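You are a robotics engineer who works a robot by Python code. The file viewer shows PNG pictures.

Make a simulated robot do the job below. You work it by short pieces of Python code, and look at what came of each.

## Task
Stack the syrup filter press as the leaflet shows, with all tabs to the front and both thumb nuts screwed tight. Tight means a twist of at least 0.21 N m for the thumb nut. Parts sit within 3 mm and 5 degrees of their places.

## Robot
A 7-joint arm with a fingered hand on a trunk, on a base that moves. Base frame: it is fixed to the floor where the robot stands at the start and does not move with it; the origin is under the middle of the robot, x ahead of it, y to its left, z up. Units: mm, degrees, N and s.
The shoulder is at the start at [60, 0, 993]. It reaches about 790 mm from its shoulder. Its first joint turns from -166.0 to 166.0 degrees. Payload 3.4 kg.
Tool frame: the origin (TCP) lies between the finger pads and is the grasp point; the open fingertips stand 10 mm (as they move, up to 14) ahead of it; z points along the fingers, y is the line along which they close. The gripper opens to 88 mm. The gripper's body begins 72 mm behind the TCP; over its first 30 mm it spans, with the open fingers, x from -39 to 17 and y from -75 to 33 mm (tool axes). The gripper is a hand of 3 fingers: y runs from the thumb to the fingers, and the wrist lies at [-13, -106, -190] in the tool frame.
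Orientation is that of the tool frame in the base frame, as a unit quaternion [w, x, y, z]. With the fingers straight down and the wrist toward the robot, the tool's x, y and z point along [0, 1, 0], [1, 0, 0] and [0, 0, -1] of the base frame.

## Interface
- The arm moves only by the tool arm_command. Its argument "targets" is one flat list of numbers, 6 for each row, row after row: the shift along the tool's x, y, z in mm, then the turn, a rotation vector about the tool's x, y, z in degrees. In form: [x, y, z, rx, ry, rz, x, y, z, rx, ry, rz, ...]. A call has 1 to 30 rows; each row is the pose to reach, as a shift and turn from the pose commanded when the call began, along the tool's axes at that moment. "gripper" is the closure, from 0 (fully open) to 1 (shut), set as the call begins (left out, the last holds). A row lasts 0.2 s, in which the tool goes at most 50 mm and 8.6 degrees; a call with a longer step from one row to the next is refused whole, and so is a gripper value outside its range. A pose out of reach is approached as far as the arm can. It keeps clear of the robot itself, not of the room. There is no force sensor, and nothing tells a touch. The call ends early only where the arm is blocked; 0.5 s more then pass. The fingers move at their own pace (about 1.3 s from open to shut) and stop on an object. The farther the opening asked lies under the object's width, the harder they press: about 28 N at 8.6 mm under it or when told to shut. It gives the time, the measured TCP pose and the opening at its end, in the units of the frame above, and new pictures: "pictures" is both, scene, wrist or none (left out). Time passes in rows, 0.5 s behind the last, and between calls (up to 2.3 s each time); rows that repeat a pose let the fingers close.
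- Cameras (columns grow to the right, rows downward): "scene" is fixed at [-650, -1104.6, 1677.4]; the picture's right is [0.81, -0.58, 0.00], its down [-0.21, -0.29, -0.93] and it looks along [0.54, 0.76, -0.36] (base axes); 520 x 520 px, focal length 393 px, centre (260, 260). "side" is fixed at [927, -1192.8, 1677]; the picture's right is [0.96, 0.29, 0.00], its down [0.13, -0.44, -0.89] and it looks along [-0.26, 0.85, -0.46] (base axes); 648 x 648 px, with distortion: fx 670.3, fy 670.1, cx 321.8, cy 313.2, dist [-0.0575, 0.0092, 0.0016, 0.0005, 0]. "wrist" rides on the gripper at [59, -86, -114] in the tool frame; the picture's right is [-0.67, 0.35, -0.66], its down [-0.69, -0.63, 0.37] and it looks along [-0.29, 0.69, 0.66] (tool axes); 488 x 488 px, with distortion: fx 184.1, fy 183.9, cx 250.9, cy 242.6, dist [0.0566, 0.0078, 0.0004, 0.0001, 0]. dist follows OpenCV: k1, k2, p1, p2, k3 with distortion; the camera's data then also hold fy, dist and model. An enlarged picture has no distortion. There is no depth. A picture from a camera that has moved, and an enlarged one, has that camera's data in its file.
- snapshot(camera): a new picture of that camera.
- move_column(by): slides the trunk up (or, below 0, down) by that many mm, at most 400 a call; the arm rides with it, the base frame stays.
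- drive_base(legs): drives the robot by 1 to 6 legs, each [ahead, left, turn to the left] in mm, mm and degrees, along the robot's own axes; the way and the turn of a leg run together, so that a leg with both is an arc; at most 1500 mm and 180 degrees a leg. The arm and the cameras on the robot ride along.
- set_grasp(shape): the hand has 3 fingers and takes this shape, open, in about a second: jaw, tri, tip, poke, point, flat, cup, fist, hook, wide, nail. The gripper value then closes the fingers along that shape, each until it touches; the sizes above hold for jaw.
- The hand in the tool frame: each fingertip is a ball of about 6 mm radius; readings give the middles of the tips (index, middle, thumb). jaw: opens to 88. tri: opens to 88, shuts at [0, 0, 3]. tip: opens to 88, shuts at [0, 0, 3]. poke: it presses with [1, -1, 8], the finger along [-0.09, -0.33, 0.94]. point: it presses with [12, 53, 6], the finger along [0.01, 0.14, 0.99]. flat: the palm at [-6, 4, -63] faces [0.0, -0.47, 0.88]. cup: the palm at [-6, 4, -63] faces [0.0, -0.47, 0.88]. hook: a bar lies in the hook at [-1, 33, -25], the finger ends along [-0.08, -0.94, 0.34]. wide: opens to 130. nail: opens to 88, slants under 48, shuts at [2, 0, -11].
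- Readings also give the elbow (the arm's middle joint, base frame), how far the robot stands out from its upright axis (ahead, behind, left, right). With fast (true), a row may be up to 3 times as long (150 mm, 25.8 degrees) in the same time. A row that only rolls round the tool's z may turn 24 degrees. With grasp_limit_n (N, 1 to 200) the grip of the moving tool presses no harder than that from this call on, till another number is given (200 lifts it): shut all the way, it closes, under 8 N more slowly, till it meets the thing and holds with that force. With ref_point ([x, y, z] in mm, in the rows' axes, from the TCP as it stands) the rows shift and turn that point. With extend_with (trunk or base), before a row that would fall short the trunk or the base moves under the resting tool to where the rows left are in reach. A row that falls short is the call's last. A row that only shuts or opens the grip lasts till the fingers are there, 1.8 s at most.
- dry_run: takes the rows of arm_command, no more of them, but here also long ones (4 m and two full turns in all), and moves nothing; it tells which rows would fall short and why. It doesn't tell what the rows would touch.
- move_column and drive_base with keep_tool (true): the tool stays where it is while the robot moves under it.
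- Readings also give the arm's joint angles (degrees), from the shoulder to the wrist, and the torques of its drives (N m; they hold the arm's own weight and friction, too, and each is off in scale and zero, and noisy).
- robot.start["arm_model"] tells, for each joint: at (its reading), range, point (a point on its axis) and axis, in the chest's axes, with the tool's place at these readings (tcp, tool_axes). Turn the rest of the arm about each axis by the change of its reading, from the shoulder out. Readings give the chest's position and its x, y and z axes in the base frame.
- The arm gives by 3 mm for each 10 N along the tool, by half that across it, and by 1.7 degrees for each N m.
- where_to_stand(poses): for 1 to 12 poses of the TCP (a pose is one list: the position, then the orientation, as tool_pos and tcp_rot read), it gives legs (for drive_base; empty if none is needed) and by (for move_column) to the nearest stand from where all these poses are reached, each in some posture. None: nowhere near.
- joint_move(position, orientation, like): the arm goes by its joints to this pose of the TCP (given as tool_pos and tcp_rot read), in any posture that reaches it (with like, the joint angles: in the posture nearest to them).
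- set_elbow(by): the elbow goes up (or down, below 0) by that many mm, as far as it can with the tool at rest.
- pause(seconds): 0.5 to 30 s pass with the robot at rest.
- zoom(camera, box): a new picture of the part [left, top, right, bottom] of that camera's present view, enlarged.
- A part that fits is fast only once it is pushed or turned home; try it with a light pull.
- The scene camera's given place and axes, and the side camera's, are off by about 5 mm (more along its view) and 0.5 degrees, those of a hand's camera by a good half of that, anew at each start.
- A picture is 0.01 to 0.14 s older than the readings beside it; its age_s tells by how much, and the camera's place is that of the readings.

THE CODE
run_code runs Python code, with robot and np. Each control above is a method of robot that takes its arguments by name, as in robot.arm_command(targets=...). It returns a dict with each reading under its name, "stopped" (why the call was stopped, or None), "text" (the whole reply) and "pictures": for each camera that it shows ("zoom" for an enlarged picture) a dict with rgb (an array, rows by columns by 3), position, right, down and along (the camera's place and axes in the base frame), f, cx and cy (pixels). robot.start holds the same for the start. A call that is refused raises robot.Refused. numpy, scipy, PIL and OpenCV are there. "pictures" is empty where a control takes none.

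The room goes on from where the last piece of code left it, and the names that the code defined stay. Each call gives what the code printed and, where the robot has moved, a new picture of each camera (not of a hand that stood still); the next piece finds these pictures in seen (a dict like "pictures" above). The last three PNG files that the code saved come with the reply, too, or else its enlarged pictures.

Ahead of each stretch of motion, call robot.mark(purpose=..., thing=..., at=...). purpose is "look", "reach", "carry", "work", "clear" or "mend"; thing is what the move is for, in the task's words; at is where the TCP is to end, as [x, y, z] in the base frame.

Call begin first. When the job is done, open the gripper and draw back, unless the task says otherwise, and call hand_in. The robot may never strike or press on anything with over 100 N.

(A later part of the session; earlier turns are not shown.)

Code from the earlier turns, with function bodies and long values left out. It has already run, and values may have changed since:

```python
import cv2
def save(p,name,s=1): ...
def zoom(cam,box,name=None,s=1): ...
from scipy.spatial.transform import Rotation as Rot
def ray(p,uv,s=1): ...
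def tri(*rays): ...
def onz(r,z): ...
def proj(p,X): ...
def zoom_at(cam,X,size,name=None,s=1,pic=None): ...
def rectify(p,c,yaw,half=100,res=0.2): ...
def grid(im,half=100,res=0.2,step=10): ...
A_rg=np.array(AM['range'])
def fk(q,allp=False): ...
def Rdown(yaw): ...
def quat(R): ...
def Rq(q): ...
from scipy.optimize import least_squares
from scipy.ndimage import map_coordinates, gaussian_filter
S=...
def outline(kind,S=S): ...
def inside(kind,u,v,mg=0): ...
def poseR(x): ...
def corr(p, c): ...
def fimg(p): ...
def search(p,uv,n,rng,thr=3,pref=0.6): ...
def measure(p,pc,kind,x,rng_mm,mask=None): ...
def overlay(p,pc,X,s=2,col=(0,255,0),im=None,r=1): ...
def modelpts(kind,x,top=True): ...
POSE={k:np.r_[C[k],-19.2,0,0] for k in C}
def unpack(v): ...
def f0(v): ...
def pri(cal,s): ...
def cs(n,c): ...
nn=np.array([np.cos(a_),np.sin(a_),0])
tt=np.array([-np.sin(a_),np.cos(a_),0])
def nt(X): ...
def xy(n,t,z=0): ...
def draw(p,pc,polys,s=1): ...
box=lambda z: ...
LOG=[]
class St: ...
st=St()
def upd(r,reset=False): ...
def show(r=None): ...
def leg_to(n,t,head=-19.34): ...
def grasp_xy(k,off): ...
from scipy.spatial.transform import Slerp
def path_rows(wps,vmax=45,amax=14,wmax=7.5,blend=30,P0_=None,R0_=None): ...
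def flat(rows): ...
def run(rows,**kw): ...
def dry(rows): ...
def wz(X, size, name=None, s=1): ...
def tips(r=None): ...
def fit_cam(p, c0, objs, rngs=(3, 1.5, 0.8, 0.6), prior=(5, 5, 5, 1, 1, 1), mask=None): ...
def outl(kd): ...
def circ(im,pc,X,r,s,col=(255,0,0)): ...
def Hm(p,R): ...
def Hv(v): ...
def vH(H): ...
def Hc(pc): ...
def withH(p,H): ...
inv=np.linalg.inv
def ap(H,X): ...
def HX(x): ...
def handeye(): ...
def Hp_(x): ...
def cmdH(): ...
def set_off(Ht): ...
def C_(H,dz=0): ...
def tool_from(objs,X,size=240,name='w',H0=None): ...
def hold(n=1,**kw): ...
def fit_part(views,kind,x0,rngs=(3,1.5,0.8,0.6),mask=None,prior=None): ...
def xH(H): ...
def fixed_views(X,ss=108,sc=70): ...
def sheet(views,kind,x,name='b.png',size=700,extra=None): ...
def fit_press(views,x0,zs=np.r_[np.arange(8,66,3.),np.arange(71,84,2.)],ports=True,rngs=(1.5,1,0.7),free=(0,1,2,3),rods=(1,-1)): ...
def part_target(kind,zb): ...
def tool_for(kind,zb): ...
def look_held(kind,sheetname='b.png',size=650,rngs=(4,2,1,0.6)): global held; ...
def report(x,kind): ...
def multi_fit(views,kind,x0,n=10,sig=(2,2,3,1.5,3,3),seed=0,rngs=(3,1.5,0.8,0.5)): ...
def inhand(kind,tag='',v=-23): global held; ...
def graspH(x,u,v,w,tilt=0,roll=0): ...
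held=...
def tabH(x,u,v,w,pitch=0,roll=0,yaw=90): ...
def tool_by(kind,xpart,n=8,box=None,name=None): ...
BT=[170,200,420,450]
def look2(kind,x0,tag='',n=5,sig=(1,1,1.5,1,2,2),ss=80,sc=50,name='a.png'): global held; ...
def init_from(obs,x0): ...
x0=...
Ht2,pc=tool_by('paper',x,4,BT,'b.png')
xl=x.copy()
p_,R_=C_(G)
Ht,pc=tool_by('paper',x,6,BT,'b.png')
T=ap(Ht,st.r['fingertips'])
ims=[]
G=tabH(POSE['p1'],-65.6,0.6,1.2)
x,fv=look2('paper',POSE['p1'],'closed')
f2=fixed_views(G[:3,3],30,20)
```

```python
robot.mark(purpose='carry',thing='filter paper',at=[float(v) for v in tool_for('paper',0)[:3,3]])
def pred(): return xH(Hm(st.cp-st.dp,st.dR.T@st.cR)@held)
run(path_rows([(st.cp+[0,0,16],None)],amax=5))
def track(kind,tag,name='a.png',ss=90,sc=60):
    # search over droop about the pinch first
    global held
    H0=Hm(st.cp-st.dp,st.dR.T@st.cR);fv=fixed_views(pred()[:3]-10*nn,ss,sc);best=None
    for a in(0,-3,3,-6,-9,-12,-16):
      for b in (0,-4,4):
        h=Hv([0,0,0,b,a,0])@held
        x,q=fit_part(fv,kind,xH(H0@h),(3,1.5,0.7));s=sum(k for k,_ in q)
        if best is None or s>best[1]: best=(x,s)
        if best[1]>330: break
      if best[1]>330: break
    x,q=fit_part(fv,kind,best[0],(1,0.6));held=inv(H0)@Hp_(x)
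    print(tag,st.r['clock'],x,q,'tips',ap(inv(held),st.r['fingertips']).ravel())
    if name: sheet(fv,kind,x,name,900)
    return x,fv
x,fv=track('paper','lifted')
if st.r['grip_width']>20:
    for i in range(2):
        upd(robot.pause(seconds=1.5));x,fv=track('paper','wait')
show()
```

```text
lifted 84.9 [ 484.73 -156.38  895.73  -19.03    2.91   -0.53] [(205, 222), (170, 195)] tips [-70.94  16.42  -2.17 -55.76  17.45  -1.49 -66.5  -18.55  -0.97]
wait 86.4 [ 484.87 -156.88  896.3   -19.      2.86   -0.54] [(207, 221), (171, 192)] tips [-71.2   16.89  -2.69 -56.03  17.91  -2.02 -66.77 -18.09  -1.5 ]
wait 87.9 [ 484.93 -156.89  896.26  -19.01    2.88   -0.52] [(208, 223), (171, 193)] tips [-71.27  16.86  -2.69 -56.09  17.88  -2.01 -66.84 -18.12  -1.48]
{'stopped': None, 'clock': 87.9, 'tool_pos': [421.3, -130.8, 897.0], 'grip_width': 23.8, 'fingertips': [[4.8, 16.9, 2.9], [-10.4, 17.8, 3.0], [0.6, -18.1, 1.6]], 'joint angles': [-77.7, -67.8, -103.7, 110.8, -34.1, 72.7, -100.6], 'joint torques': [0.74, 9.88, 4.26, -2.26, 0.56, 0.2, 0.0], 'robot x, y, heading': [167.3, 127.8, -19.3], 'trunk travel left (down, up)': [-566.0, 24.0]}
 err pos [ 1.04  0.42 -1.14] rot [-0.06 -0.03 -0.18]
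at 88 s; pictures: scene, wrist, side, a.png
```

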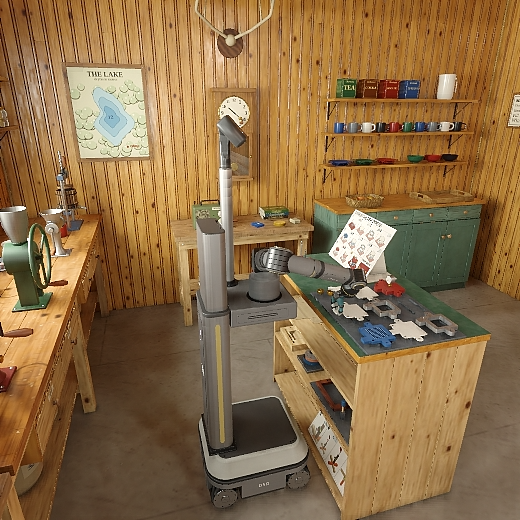

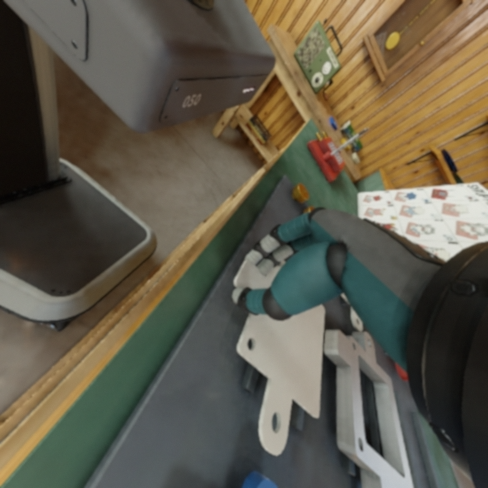

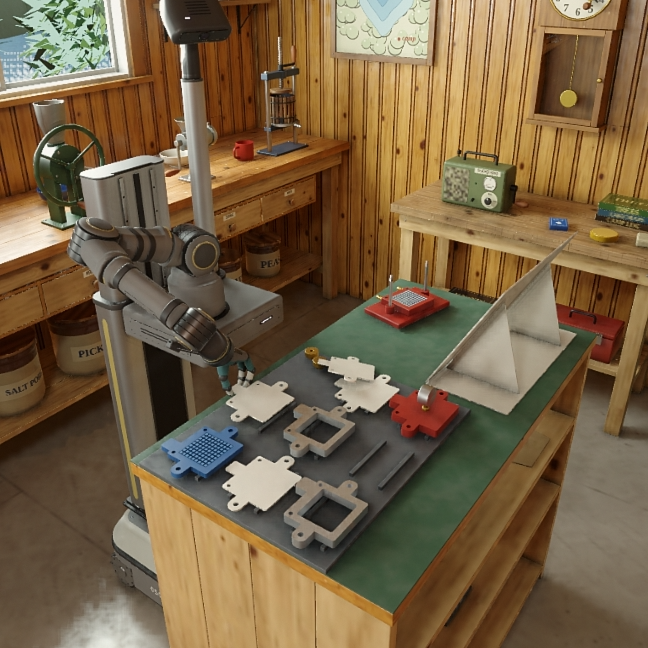

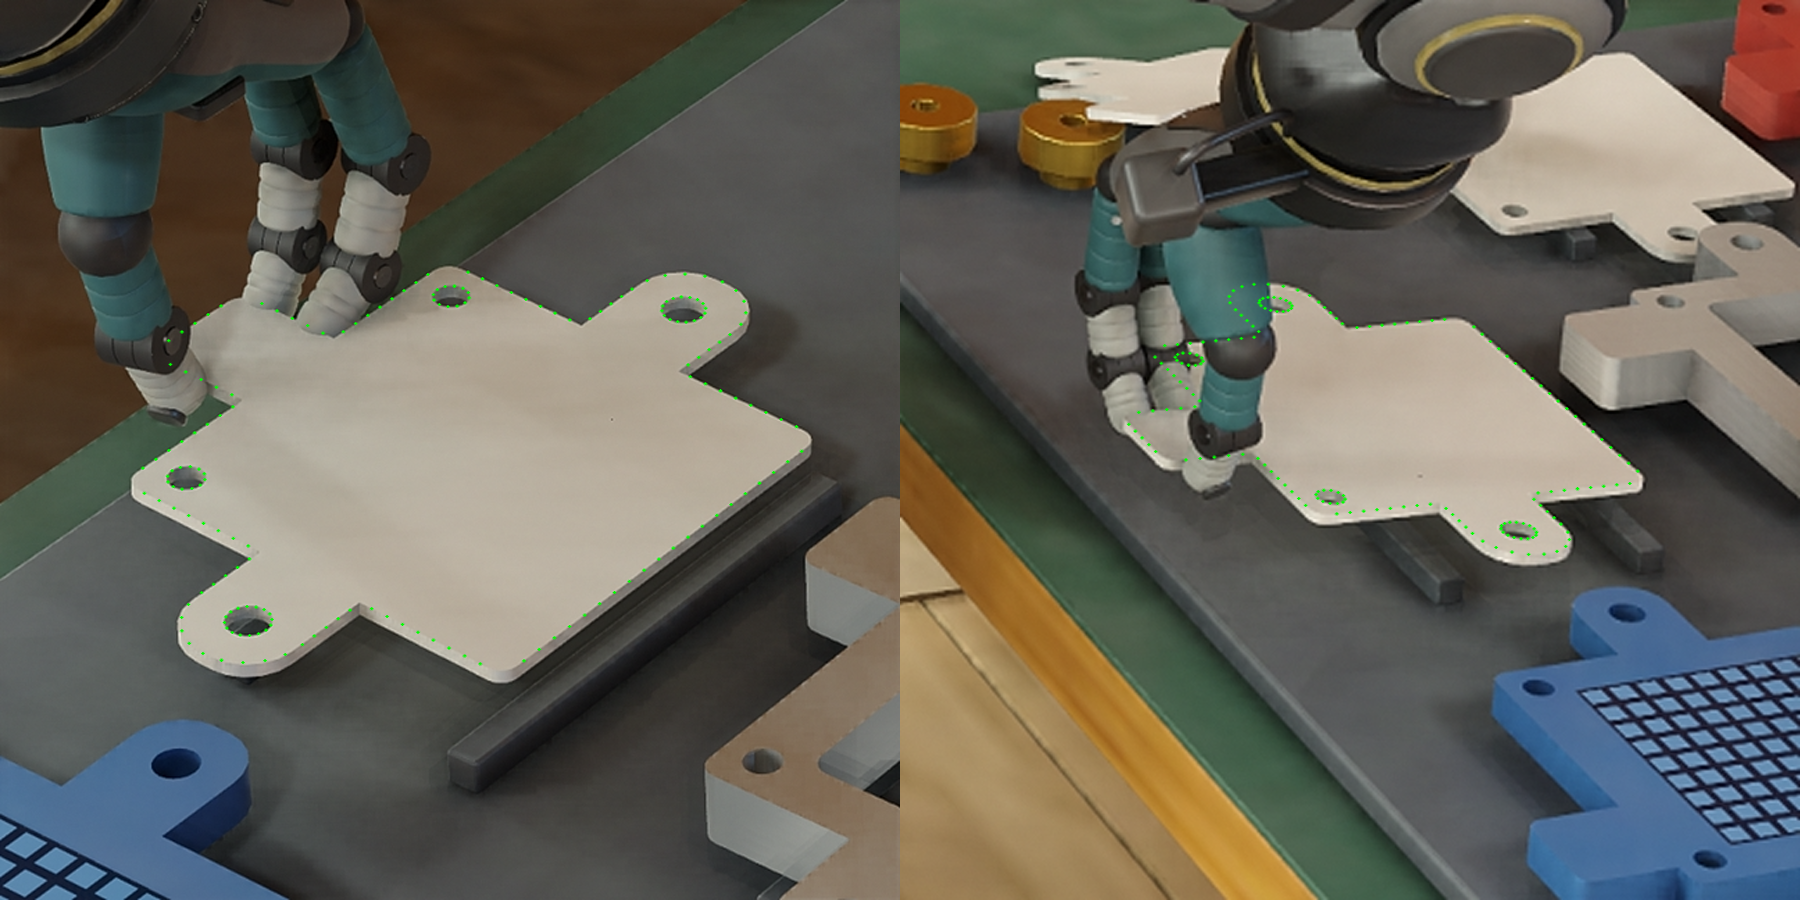

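```python
st.dp=np.array([-2.4,4.6,-1.7]);st.dR=np.eye(3)
held=inv(Hm(st.cp-st.dp,st.cR))@Hp_(x)
def carry_rows(kind,zb,mid,up=20,vmax=40):
    Hh=tool_for(kind,zb);ph,Rh=C_(Hh)
    Rm=Slerp([0,1],Rot.from_matrix([st.cR,Rh]))
    w=[(m,Rm((i+1)/(len(mid)+1)).as_matrix() if i or len(mid)==1 else st.cR) for i,m in enumerate(mid)]
    return path_rows(w+[(ph+[0,0,up],Rh),(ph,Rh)],blend=60,amax=10,vmax=vmax)
rows=carry_rows('paper',86+9,[st.cp+[0,0,50]+15*nn,xy(500,200,1000),xy(480,440,1025)])
dry(rows);run(rows);show()
x,fv=track('paper','hover',ss=80,sc=55);report(x,'paper')
```

```text
would fall short: row 18, 19, 20, 21 (row 18: joint 1 at its end (1 is at the shoulder); short by 13.0 mm and 0.0 degrees; another posture of the arm reaches the last pose; with extend_with the robot looks for a place from which the rows are in reach)
fingertips at the last pose, as now bent (base frame): [[638.0, 440.0, 992.0], [651.0, 432.0, 992.0], [623.0, 407.0, 993.0]]
{'stopped': None, 'clock': 92.4, 'tool_pos': [622.7, 375.3, 1017.9], 'grip_width': 23.8, 'fingertips': [[5.3, 16.7, 3.3], [-10.4, 17.8, 3.0], [-0.6, -18.7, 2.2]], 'joint angles': [-163.8, -53.4, -92.3, 105.2, -63.8, 42.6, 10.1], 'joint torques': [0.35, 9.23, 4.12, -4.06, -0.03, -0.65, -0.07], 'robot x, y, heading': [167.3, 127.8, -19.3], 'trunk travel left (down, up)': [-566.0, 24.0]}
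 err pos [ -8.74 -47.49  22.65] rot [-0.    0.35  0.83]
hover 92.4 [690.88 386.47 998.08 -31.87  -3.21   0.12] [(44, 60), (19, 32)] tips [-70.43  13.55  -0.69 -54.73  14.63  -0.42 -64.58 -21.86   0.24]
underside holes off the rods: L [-0.94  3.22 96.55] R [-0.07  3.22 96.26] ypr [ 0.36 -3.21  0.12]
at 92 s; pictures: scene, wrist, side, a.png
```

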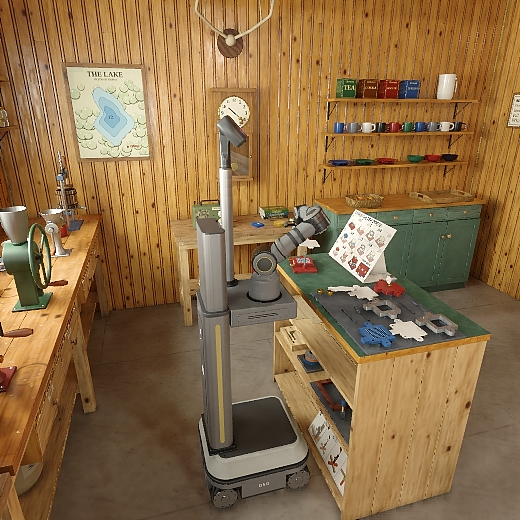

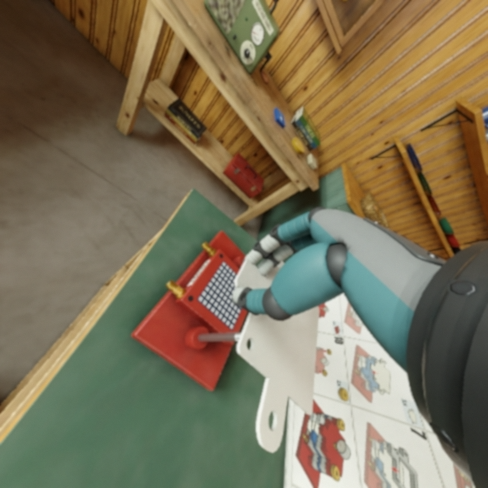

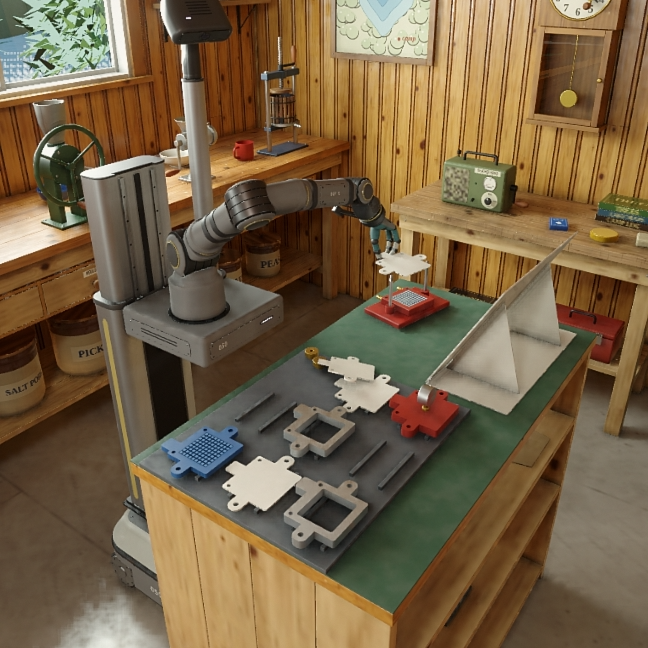

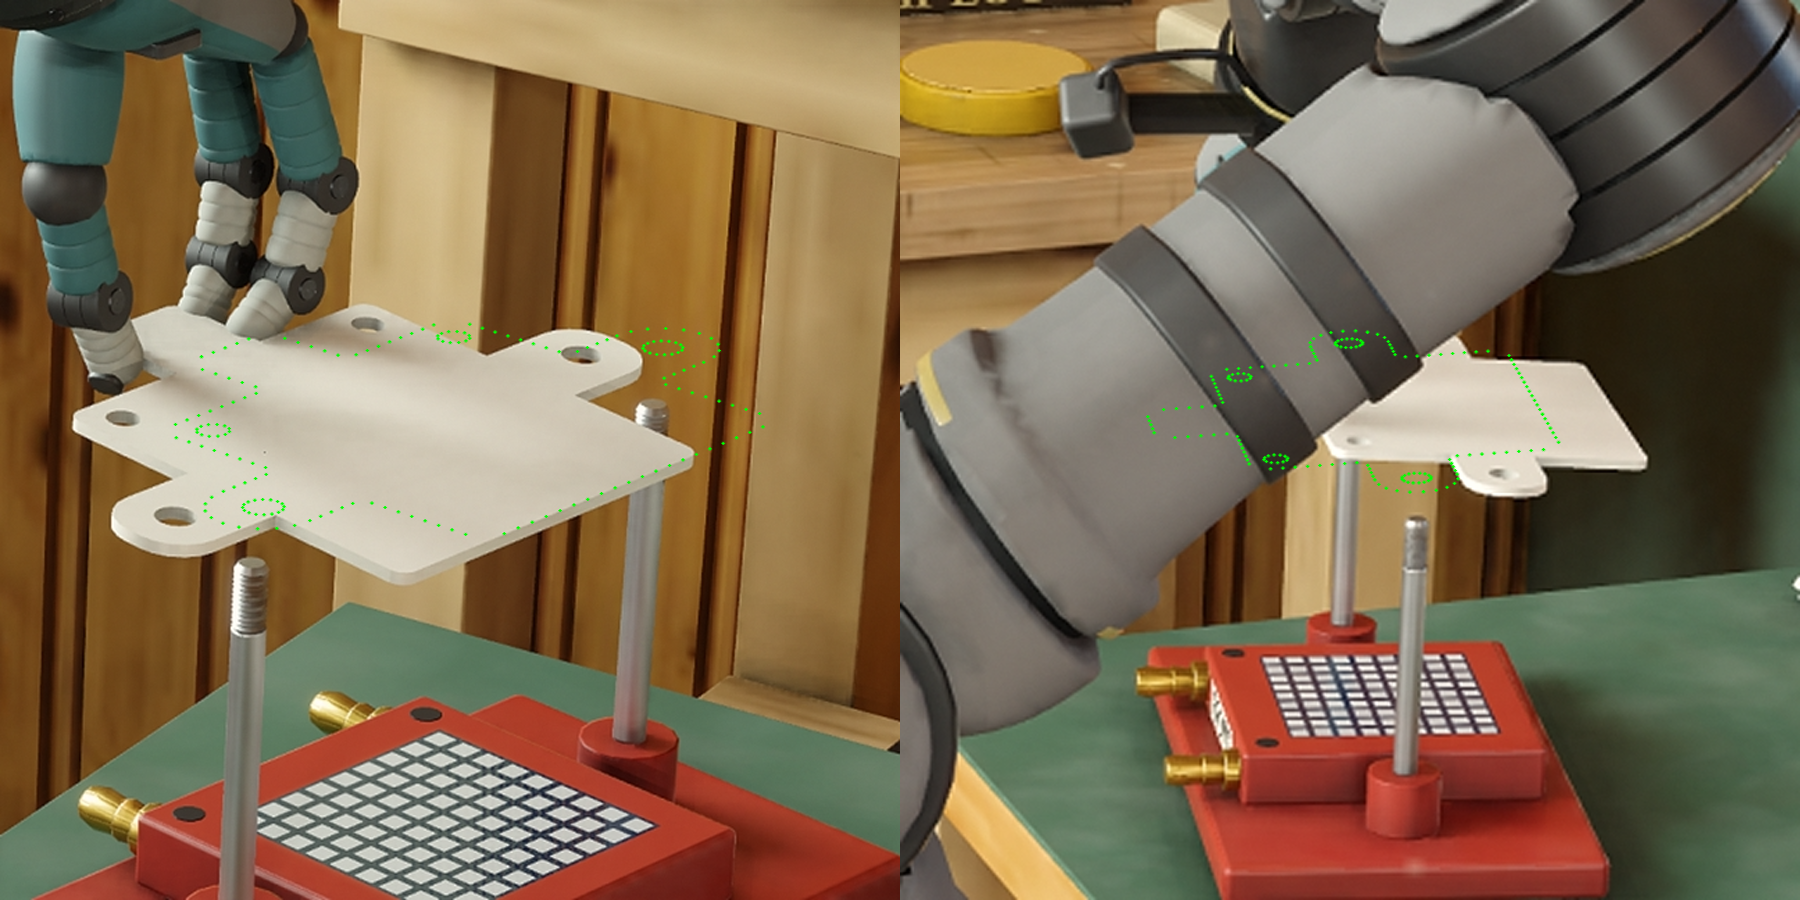

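```python
print(st.r['text'])
print(robot.dry_run(targets=[0,0,0,0,0,0])['text']);print(tips())
def chestH(r=None):
    r=r or st.r; return Hm(r['chest position'],np.array(r['chest axes']).T)
def ikstep(q,H,W=np.ones(7),it=20):
    q=np.array(q,float)
    for _ in range(it):
        p,R,P,AX=fk(q,True);e=np.r_[(H[:3,3]-p)/1000,Rot.from_matrix(H[:3,:3]@R.T).as_rotvec()]
        if np.linalg.norm(e)<1e-5: break
        J=np.r_[np.cross(AX,(p-P)/1000).T,AX.T]
        Wi=np.diag(1/W);dq=Wi@J.T@np.linalg.solve(J@Wi@J.T+1e-5*np.eye(6),e)
        dq*=min(1,0.1/np.abs(dq).max());q=np.clip(q+np.degrees(dq),A_rg[:,0],A_rg[:,1])
    return q,np.linalg.norm(e[:3])*1000
def simulate(q,rows,ch=None,W=np.ones(7)):
    ch=inv(chestH() if ch is None else ch);out=[]
    for p,R in rows: q,e=ikstep(q,ch@Hm(p,R),W);out.append(np.r_[q,e])
    return np.array(out)
print(simulate(LOG[-2]['joint angles'],rows)[::3])
print(nt(st.r['elbow']))
```

```text
clock: 92.4
tool_pos: [622.7, 375.3, 1017.9]
tcp_rot: [0.024, 0.268, 0.963, -0.005]
grip_width: 23.8
shape: jaw
fingertips: [[5.3, 16.7, 3.3], [-10.4, 17.8, 3.0], [-0.6, -18.7, 2.2]]
joint angles: [-163.8, -53.4, -92.3, 105.2, -63.8, 42.6, 10.1]
joint torques: [0.35, 9.23, 4.12, -4.06, -0.03, -0.65, -0.07]
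elbow: [416.3, 9.6, 1245.6]
out of reach, approached as far as the arm can: row 18 (row 18: joint 1 at its end (1 is at the shoulder); short by 13.0 mm and 0.0 degrees)
joints allow a turn about the tool's z of: [10.0, 0.0]
trunk travel left (down, up): [-566.0, 24.0]
robot x, y, heading: [167.3, 127.8, -19.3]
stands out: [377.0, 276.0, 434.0, 280.0]
chest position: [168.8, 126.1, 1092.4]
chest axes: [[0.9431, -0.3324, 0.0002], [0.3324, 0.9431, -0.0008], [0.0001, 0.0008, 1.0]]
every row is in reach
fingertips at the last pose, as now bent (base frame): [[628.0, 390.0, 1015.0], [642.0, 383.0, 1016.0], [615.0, 357.0, 1016.0]]
[[ 626.94  392.26 1014.4 ]
 [ 640.92  385.11 1015.47]
 [ 613.65  358.93 1015.67]]
[[ -77.34  -67.07 -102.42  110.64  -33.19   73.84 -100.42    0.  ]
 [ -79.2   -62.16  -94.64  112.61  -27.12   73.29  -92.5     0.  ]
 [ -86.52  -55.58  -87.3   120.77  -21.62   60.14  -76.59    0.  ]
 [ -98.08  -47.06  -82.25  125.19  -17.01   47.    -61.54    0.  ]
 [-117.01  -35.85  -83.63  123.25  -12.16   35.81  -47.5     0.  ]
 [-150.62  -26.61 -101.81  113.65  -10.4    28.61  -32.93    0.  ]
 [-164.    -42.18 -105.07  101.2   -51.58   34.68    8.2    96.96]]
[ 389.63  146.93 1245.6 ]
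at 92 s; pictures: scene, wrist, side
```

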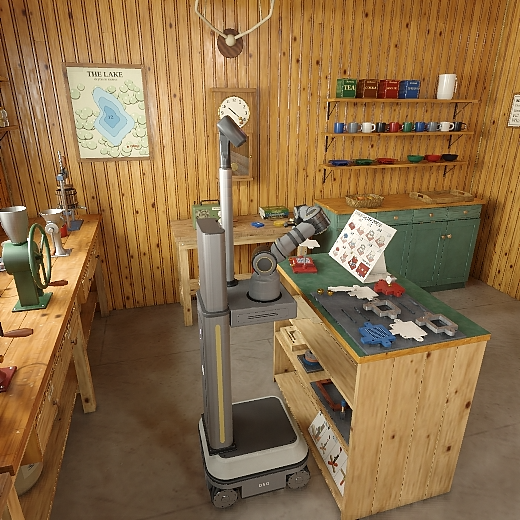

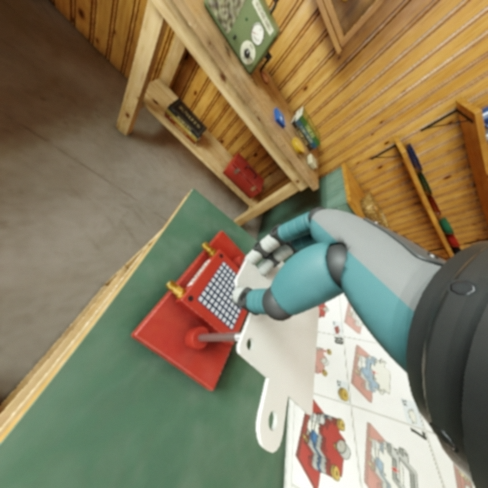

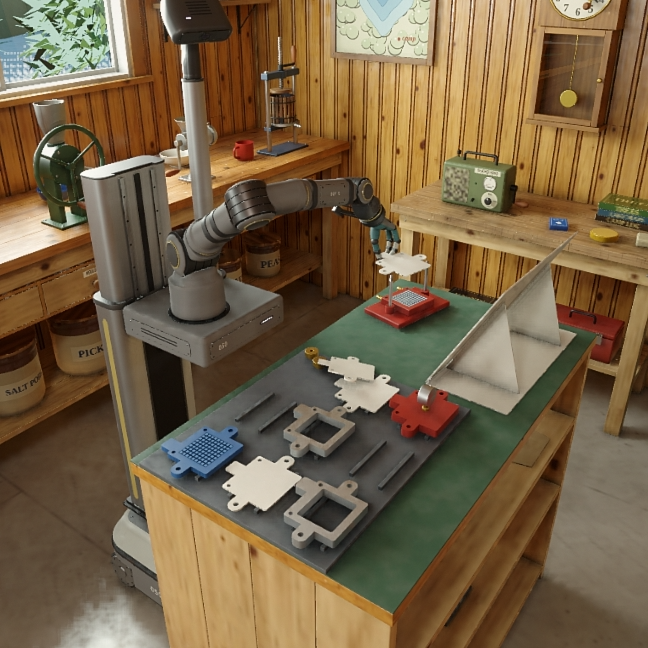

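```python
upd(st.r,True)
held=inv(tabH(np.zeros(6),-66,0,0.5))@Hv([0,0,0,0,0,0]);held=Hv([0,0,0,0,0,0])@held
def run(rows,check=True,**kw):
    for i in range(0,len(rows),30):
        ch=rows[i:i+30]
        if check and len(ch)>1:
            t=robot.dry_run(targets=flat(ch))['text']
            if 'every row is in reach' not in t: raise RuntimeError(t)
        r=robot.arm_command(targets=flat(ch),**kw);kw={k:v for k,v in kw.items() if k=='fast'}
        st.cp,st.cR=ch[-1][0].copy(),ch[-1][1].copy();upd(r)
        if r['stopped'] or 'out of reach' in r['text']: upd(r,True);raise RuntimeError(r['text'])
    return r
ch=chestH();out=[];q=st.r['joint angles']
for d in np.arange(10,260,10):
    c2=ch.copy();c2[:3,3]+=d*tt;q,e=ikstep(q,inv(c2)@Hm(st.p,st.R))
    if d%50==0: print(d,q,nt(ap(c2,fk(q,True)[2][3])))
```

```text
50 [-151.    -53.76  -86.29  113.94  -62.38   42.12    7.19] [ 377.25  153.11 1248.42]
100 [-138.13  -56.66  -80.25  121.35  -60.96   43.37    2.45] [ 360.22  156.48 1240.68]
150 [-126.16  -61.53  -75.29  127.16  -59.41   46.38   -3.69] [ 337.39  162.54 1224.53]
200 [-115.25  -67.51  -71.73  131.26  -57.54   50.88  -11.02] [ 308.27  174.48 1202.34]
250 [-105.41  -73.69  -69.52  133.48  -55.45   56.51  -19.18] [ 274.38  195.36 1177.46]
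at 92 s; pictures: none, as the robot has not moved
```

```python
def base_nt(): return nt(list(st.r['robot x, y, heading'][:2])+[0])
print(base_nt())
upd(robot.drive_base(legs=[leg_to(114,376)],keep_tool=True),True);show();print(base_nt(),st.r['stands out'],st.r['text'].count('bump'))
st.dp=np.array([-2.4,4.6,-2.0]);st.dR=np.eye(3)
held=inv(tabH(np.zeros(6),-66.3,0,1,pitch=-2.9))
x0=pred();fv=fixed_views(x0[:3],90,60)
x,q=multi_fit(fv,'paper',x0,n=10,sig=(2,2,2,1,1,1));print(x,x-x0,q)
held=inv(Hm(st.cp-st.dp,st.cR))@Hp_(x);print(ap(inv(held),st.r['fingertips']))
sheet(fv,'paper',x,'a.png',900);report(x,'paper')
```

```text
[115.54 175.99   0.  ]
{'stopped': None, 'clock': 96.9, 'tool_pos': [624.3, 374.8, 1019.5], 'grip_width': 23.8, 'fingertips': [[5.3, 16.7, 3.3], [-10.4, 17.8, 3.0], [-0.6, -18.7, 2.2]], 'joint angles': [-115.2, -67.7, -71.9, 131.0, -57.4, 50.9, -11.6], 'joint torques': [1.1, 6.48, 4.15, -3.02, 0.21, -0.41, -0.07], 'robot x, y, heading': [234.8, 314.2, -19.2], 'trunk travel left (down, up)': [-566.0, 24.0]}
 err pos [0. 0. 0.] rot [0. 0. 0.]
[117.5  374.23   0.  ] [386.0, 276.0, 280.0, 280.0] 0
[ 681.22  335.61 1012.8   -30.82    3.19    0.68] [-2.25 -0.36 -7.56  0.28  3.06  0.38] [(70, 132), (90, 139)]
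[[-69.78  18.53   1.14]
 [-54.19  19.57   3.06]
 [-64.19 -16.88   3.08]]
underside holes off the rods: L [ 16.49 -44.96 111.92] R [ 19.74 -44.91 110.32] ypr [1.41 3.19 0.68]
at 97 s; pictures: scene, wrist, side, a.png
```

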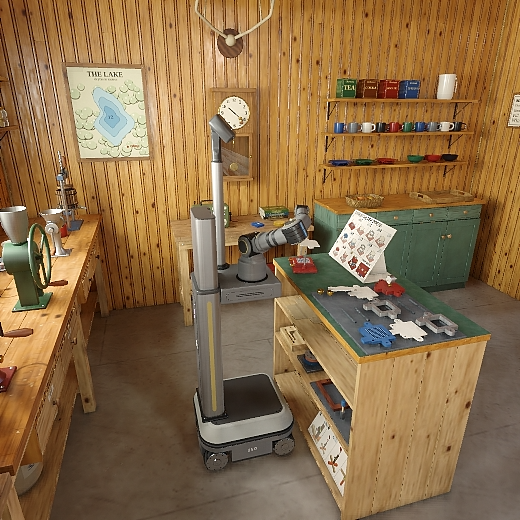

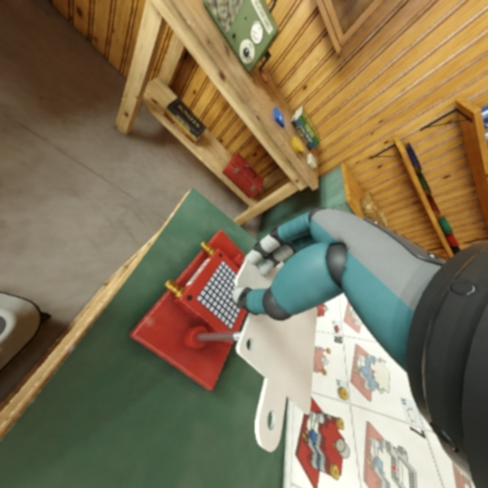

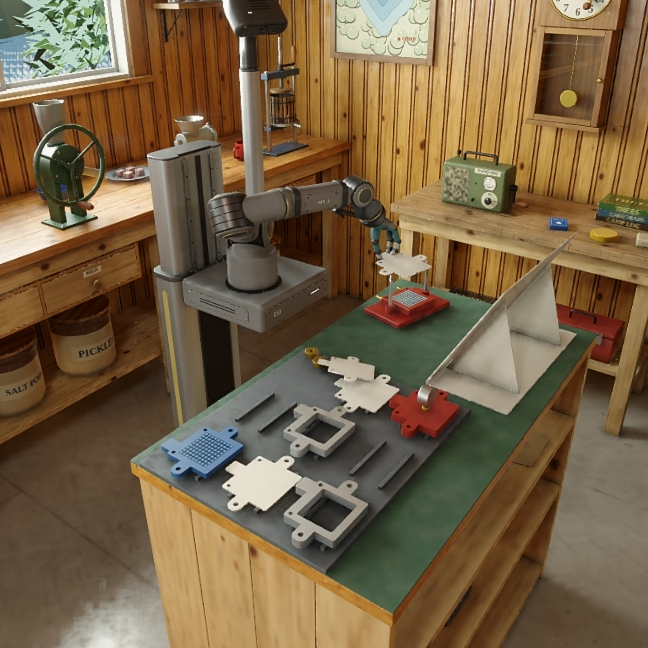

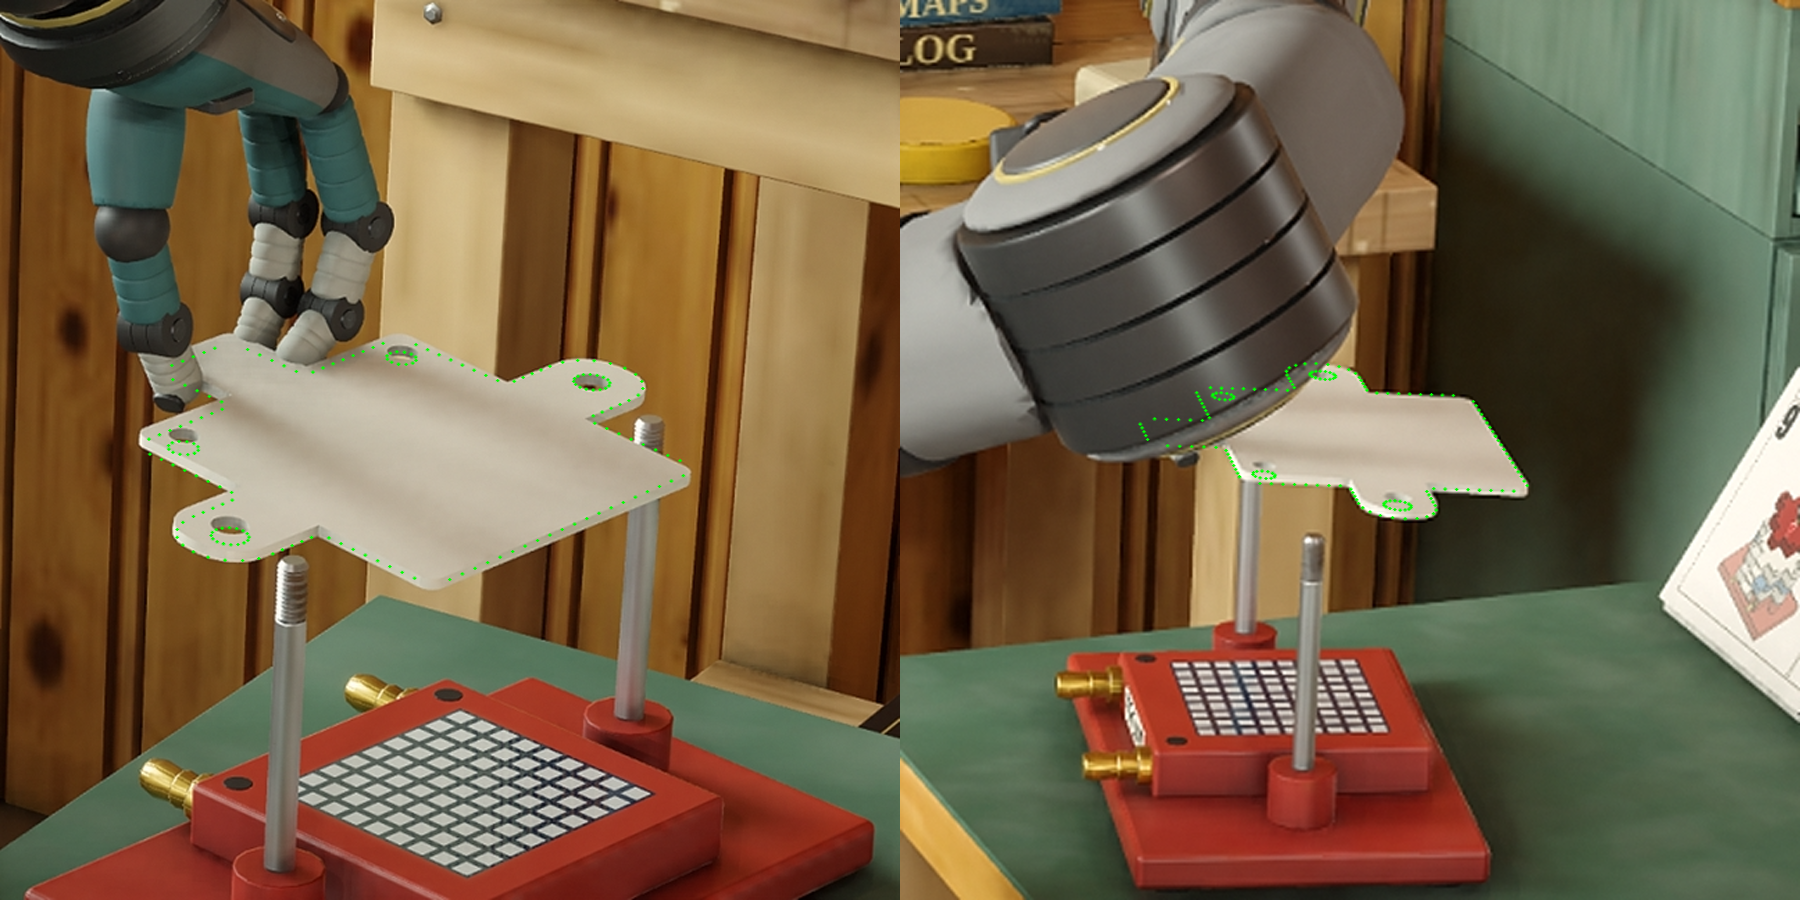

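```python
def gradim(p,sig):
    key='_g%.1f'%sig
    if key not in p:
        im=p['rgb'].astype(np.float32)
        gx=gaussian_filter(im,(sig,sig,0),order=(0,1,0));gy=gaussian_filter(im,(sig,sig,0),order=(1,0,0))
        xx=(gx*gx).mean(-1);yy=(gy*gy).mean(-1);xy_=(gx*gy).mean(-1)
        m=np.sqrt(xx+yy)*sig;w=m/(m+3)/(xx+yy+1e-6)
        p[key]=np.stack([(xx-yy)*w,2*xy_*w],-1)
    return p[key]
def vis_pts(pc,kind,x):
    Pm,N,G=outline(kind);R=poseR(x);cl=R.T@(pc['position']-x[:3]);d=cl-Pm;d/=np.linalg.norm(d,axis=1)[:,None]
    vis=np.ones(len(Pm),bool);b=G==3;th=S['t_'+kind];vis[b]&=(d*N).sum(1)[b]>0.25
    for fr in(0.5,1):
        top=Pm+d*(fr*th/d[:,2])[:,None];vis[b]&=~inside(kind,top[b,0],top[b,1],0.1)
    X=Pm@R.T+x[:3];uv=proj(pc,X);t=proj(pc,X+0.1*np.cross([0,0,1],N)@R.T)-uv
    a=np.arctan2(-t[:,0],t[:,1])
    return Pm[vis],np.stack([np.cos(2*a),np.sin(2*a)],-1)[vis]
def gsearch(views,kind,x0,sig=(2,2,2,1.5,4,3),pivot=(0,0,0),n=1500,seed=0):
    rg=np.random.default_rng(seed);H0=Hp_(x0);pv=np.array(pivot,float);sig=np.array(sig,float)
    V=[(pc,)+vis_pts(pc,kind,x0) for pc in views]
    def score(D,mm):
        R=Rot.from_euler('ZYX',D[:,3:],degrees=True).as_matrix();s=0
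        for pc,Pm,o in V:
            X=np.einsum('nij,kj->nki',R,Pm-pv)+pv+D[:,None,:3];X=ap(H0,X.reshape(-1,3))
            sc=pc['f']/((x0[:3]-pc['position'])@pc['along']);g=gradim(pc,round(max(0.9,mm*sc),1));W=g.shape[0]
            uv=np.floor(proj(pc,X)).astype(int);ok=(uv.min(1)>=0)&(uv.max(1)<W);uv=np.clip(uv,0,W-1)
            v=(g[uv[:,1],uv[:,0]]*ok[:,None]).reshape(len(D),-1,2)
            s=s+np.maximum((v*o).sum(-1),0).sum(1)
        return s
    D=rg.normal(size=(n*2,6))*sig
    for it,mm in enumerate([1.0,1.0,0.8,0.6,0.5,0.4,0.3]):
        s=score(D,mm);E=D[np.argsort(-s)[:40]]
        D=np.vstack([E,E[rg.integers(0,40,n)]+rg.normal(size=(n,6))*np.array([1,1,1,.8,1.2,1.])*(0.75**it)])
    d=E[0];H=H0@Hm(pv+d[:3],Rot.from_euler('ZYX',d[3:],degrees=True).as_matrix())@Hm(-pv,np.eye(3))
    return xH(H)
def locate(views,kind,x0,**kw):
    x1=gsearch(views,kind,x0,**kw);return fit_part(views,kind,x1,(1.0,0.7,0.5))
import time;t0=time.time()
x,q=locate(fv,'paper',x0,pivot=(-65,0,0));print(x,x-x0,q,time.time()-t0)
held=inv(Hm(st.cp-st.dp,st.cR))@Hp_(x);print(ap(inv(held),st.r['fingertips']))
sheet(fv,'paper',x,'a.png',900);report(x,'paper')
```

```text
[ 681.18  335.49 1014.33  -31.04    4.59   -0.49] [-2.29 -0.47 -6.03  0.06  4.46 -0.79] [(196, 210), (133, 149)] 5.628090143203735
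[[-69.77  18.39  -1.72]
 [-54.24  19.45   0.6 ]
 [-64.08 -17.04  -0.36]]
underside holes off the rods: L [ 16.61 -45.13 112.08] R [ 19.52 -45.1  113.23] ypr [ 1.19  4.59 -0.49]
at 97 s; pictures: a.png
```

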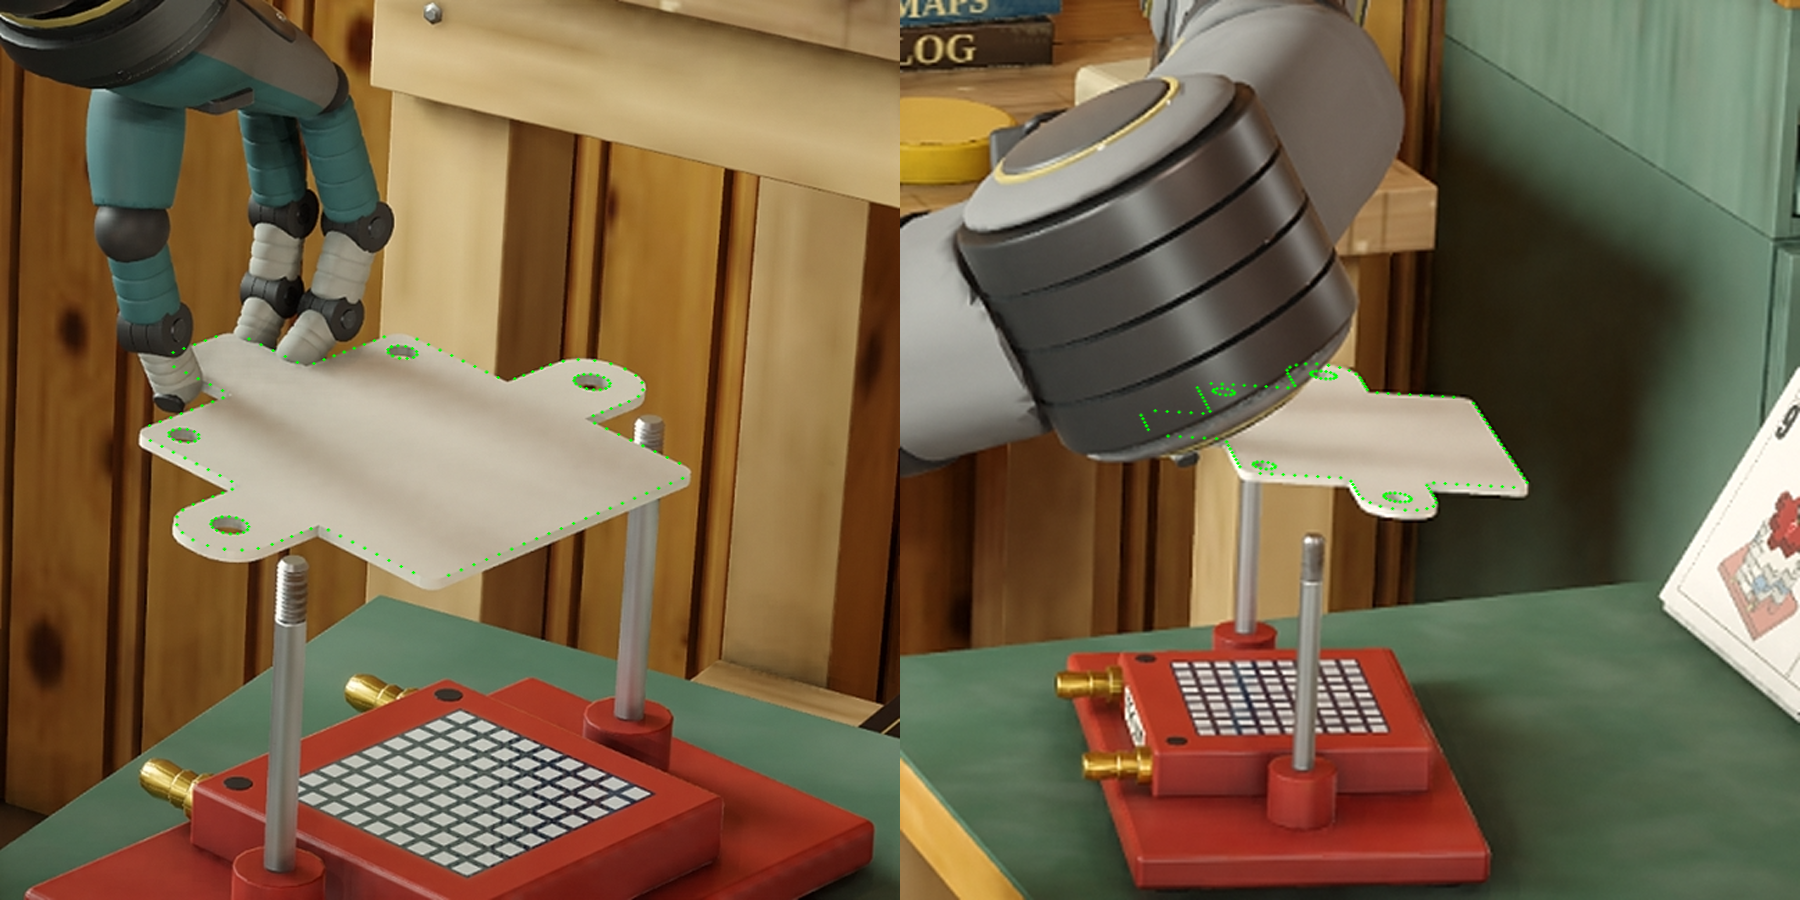

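```python
robot.mark(purpose='carry',thing='filter paper',at=[float(v) for v in tool_for('paper',0)[:3,3]])
ph,Rh=C_(tool_for('paper',86+5))
run(path_rows([(ph+[0,0,12],Rh),(ph,Rh)],amax=8,blend=8));show()
def track(kind,name='a.png',ss=80,sc=54,sig=(1.5,1.5,1.5,1,3,2),pivot=(-65,0,0),rep=True):
    global held
    x0=pred();fv=fixed_views(x0[:3],ss,sc)
    x,q=locate(fv,kind,x0,sig=sig,pivot=pivot)
    held=inv(Hm(st.cp-st.dp,st.dR.T@st.cR))@Hp_(x)
    print(st.r['clock'],'part',x,'vs expected',x-x0,q,'tips',ap(inv(held),st.r['fingertips']).ravel())
    if rep: report(x,kind)
    if name: sheet(fv,kind,x,name,900)
    return x,fv
x,fv=track('paper')
```

```text
{'stopped': None, 'clock': 98.5, 'tool_pos': [631.2, 422.2, 991.9], 'grip_width': 23.8, 'fingertips': [[5.3, 16.7, 3.3], [-9.5, 18.1, 3.0], [-0.6, -18.7, 2.2]], 'joint angles': [-123.8, -57.1, -78.1, 134.0, -67.5, 37.6, 2.7], 'joint torques': [0.58, 6.52, 3.55, -3.83, -0.11, -0.59, 0.04], 'robot x, y, heading': [234.7, 314.0, -19.2], 'trunk travel left (down, up)': [-566.0, 24.0]}
 err pos [-2.06 -1.81 -0.78] rot [-0.03 -0.16  0.2 ]
98.5 part [689.67 383.72 992.18 -31.6    0.91   0.01] vs expected [-0.07  0.32 -0.5   0.63  0.91  0.01] [(196, 212), (162, 181)] tips [-69.31  18.91  -2.33 -54.69  20.11   0.12 -64.03 -16.58  -0.88]
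underside holes off the rods: L [-1.02  0.23 90.51] R [ 0.47  0.24 90.48] ypr [0.63 0.91 0.01]
at 98 s; pictures: scene, wrist, side, a.png
```

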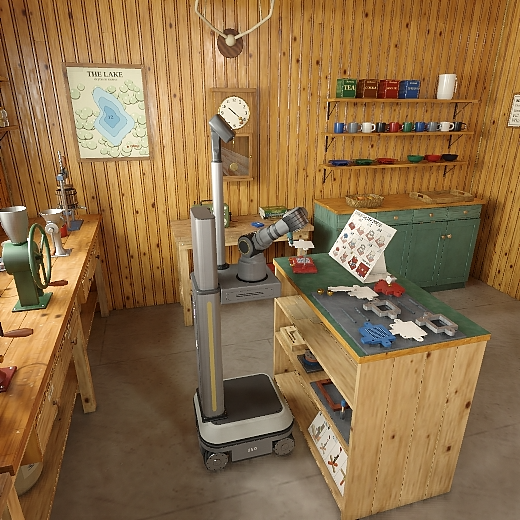

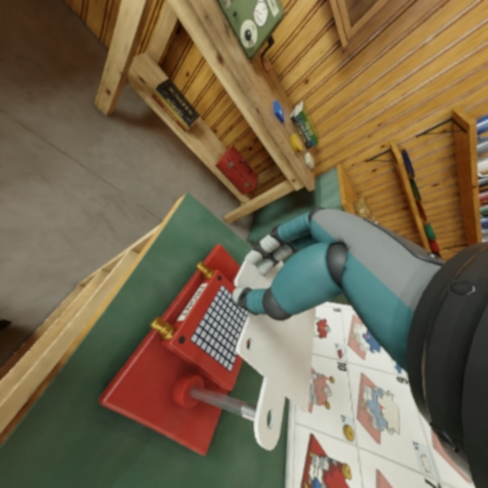

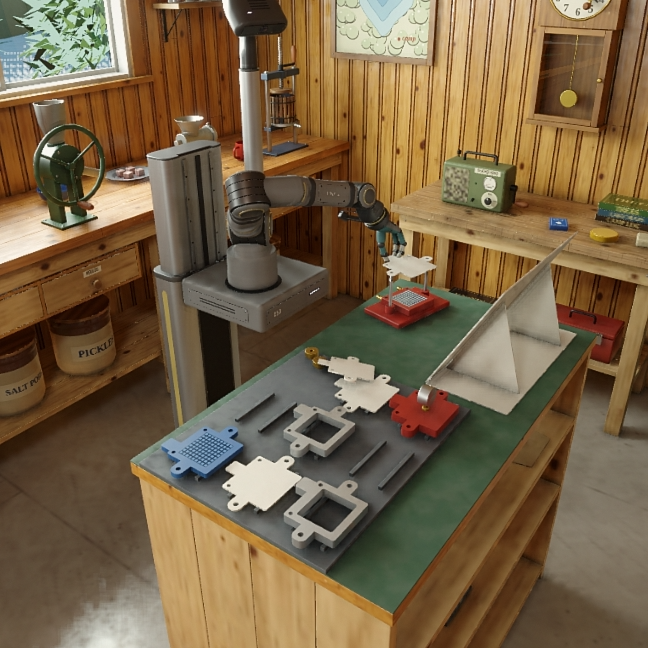

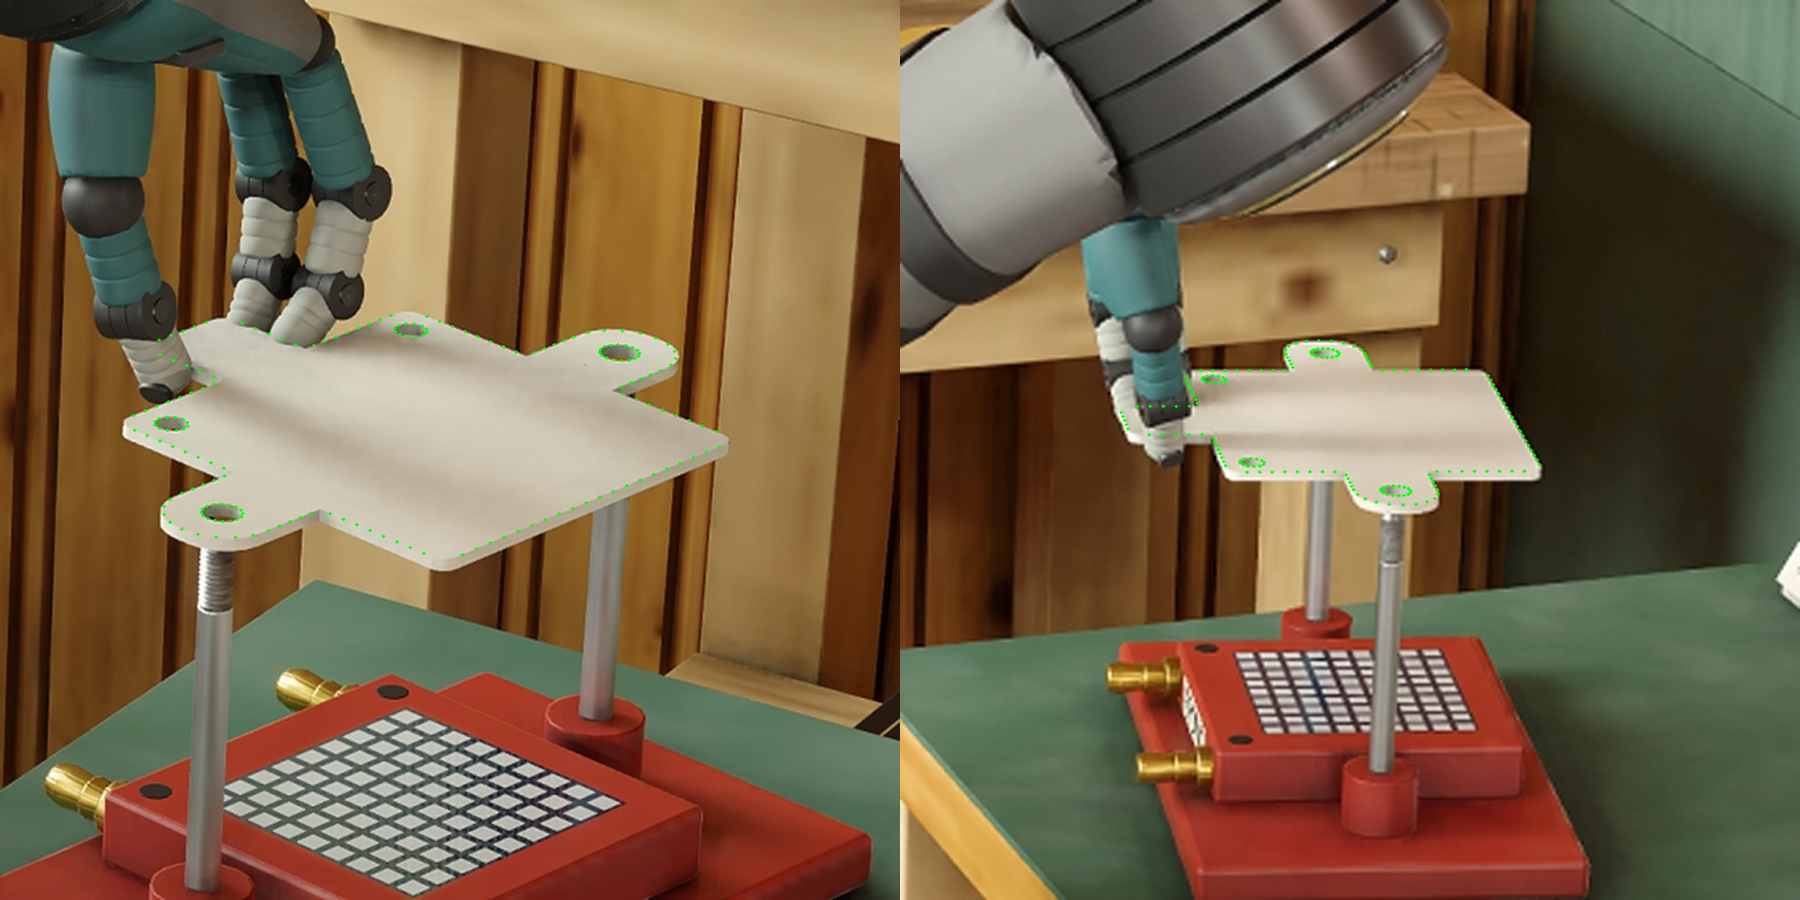

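```python
def rows_z(kind,zs): return [C_(tool_for(kind,z)) for z in zs]
run(rows_z('paper',[89.5,88,86,83.5,80,76]));
x,fv=track('paper')
```

```text
100.0 part [689.58 383.82 976.91 -32.5    0.32  -0.15] vs expected [-0.16  0.43 -0.77 -0.27  0.32 -0.15] [(188, 209), (166, 188)] tips [-69.02  18.31  -1.9  -54.43  19.57   0.63 -63.59 -17.15  -0.51]
underside holes off the rods: L [-0.06  0.27 75.06] R [-0.7   0.27 75.41] ypr [-0.27  0.32 -0.15]
at 100 s; pictures: scene, wrist, side, a.png
```

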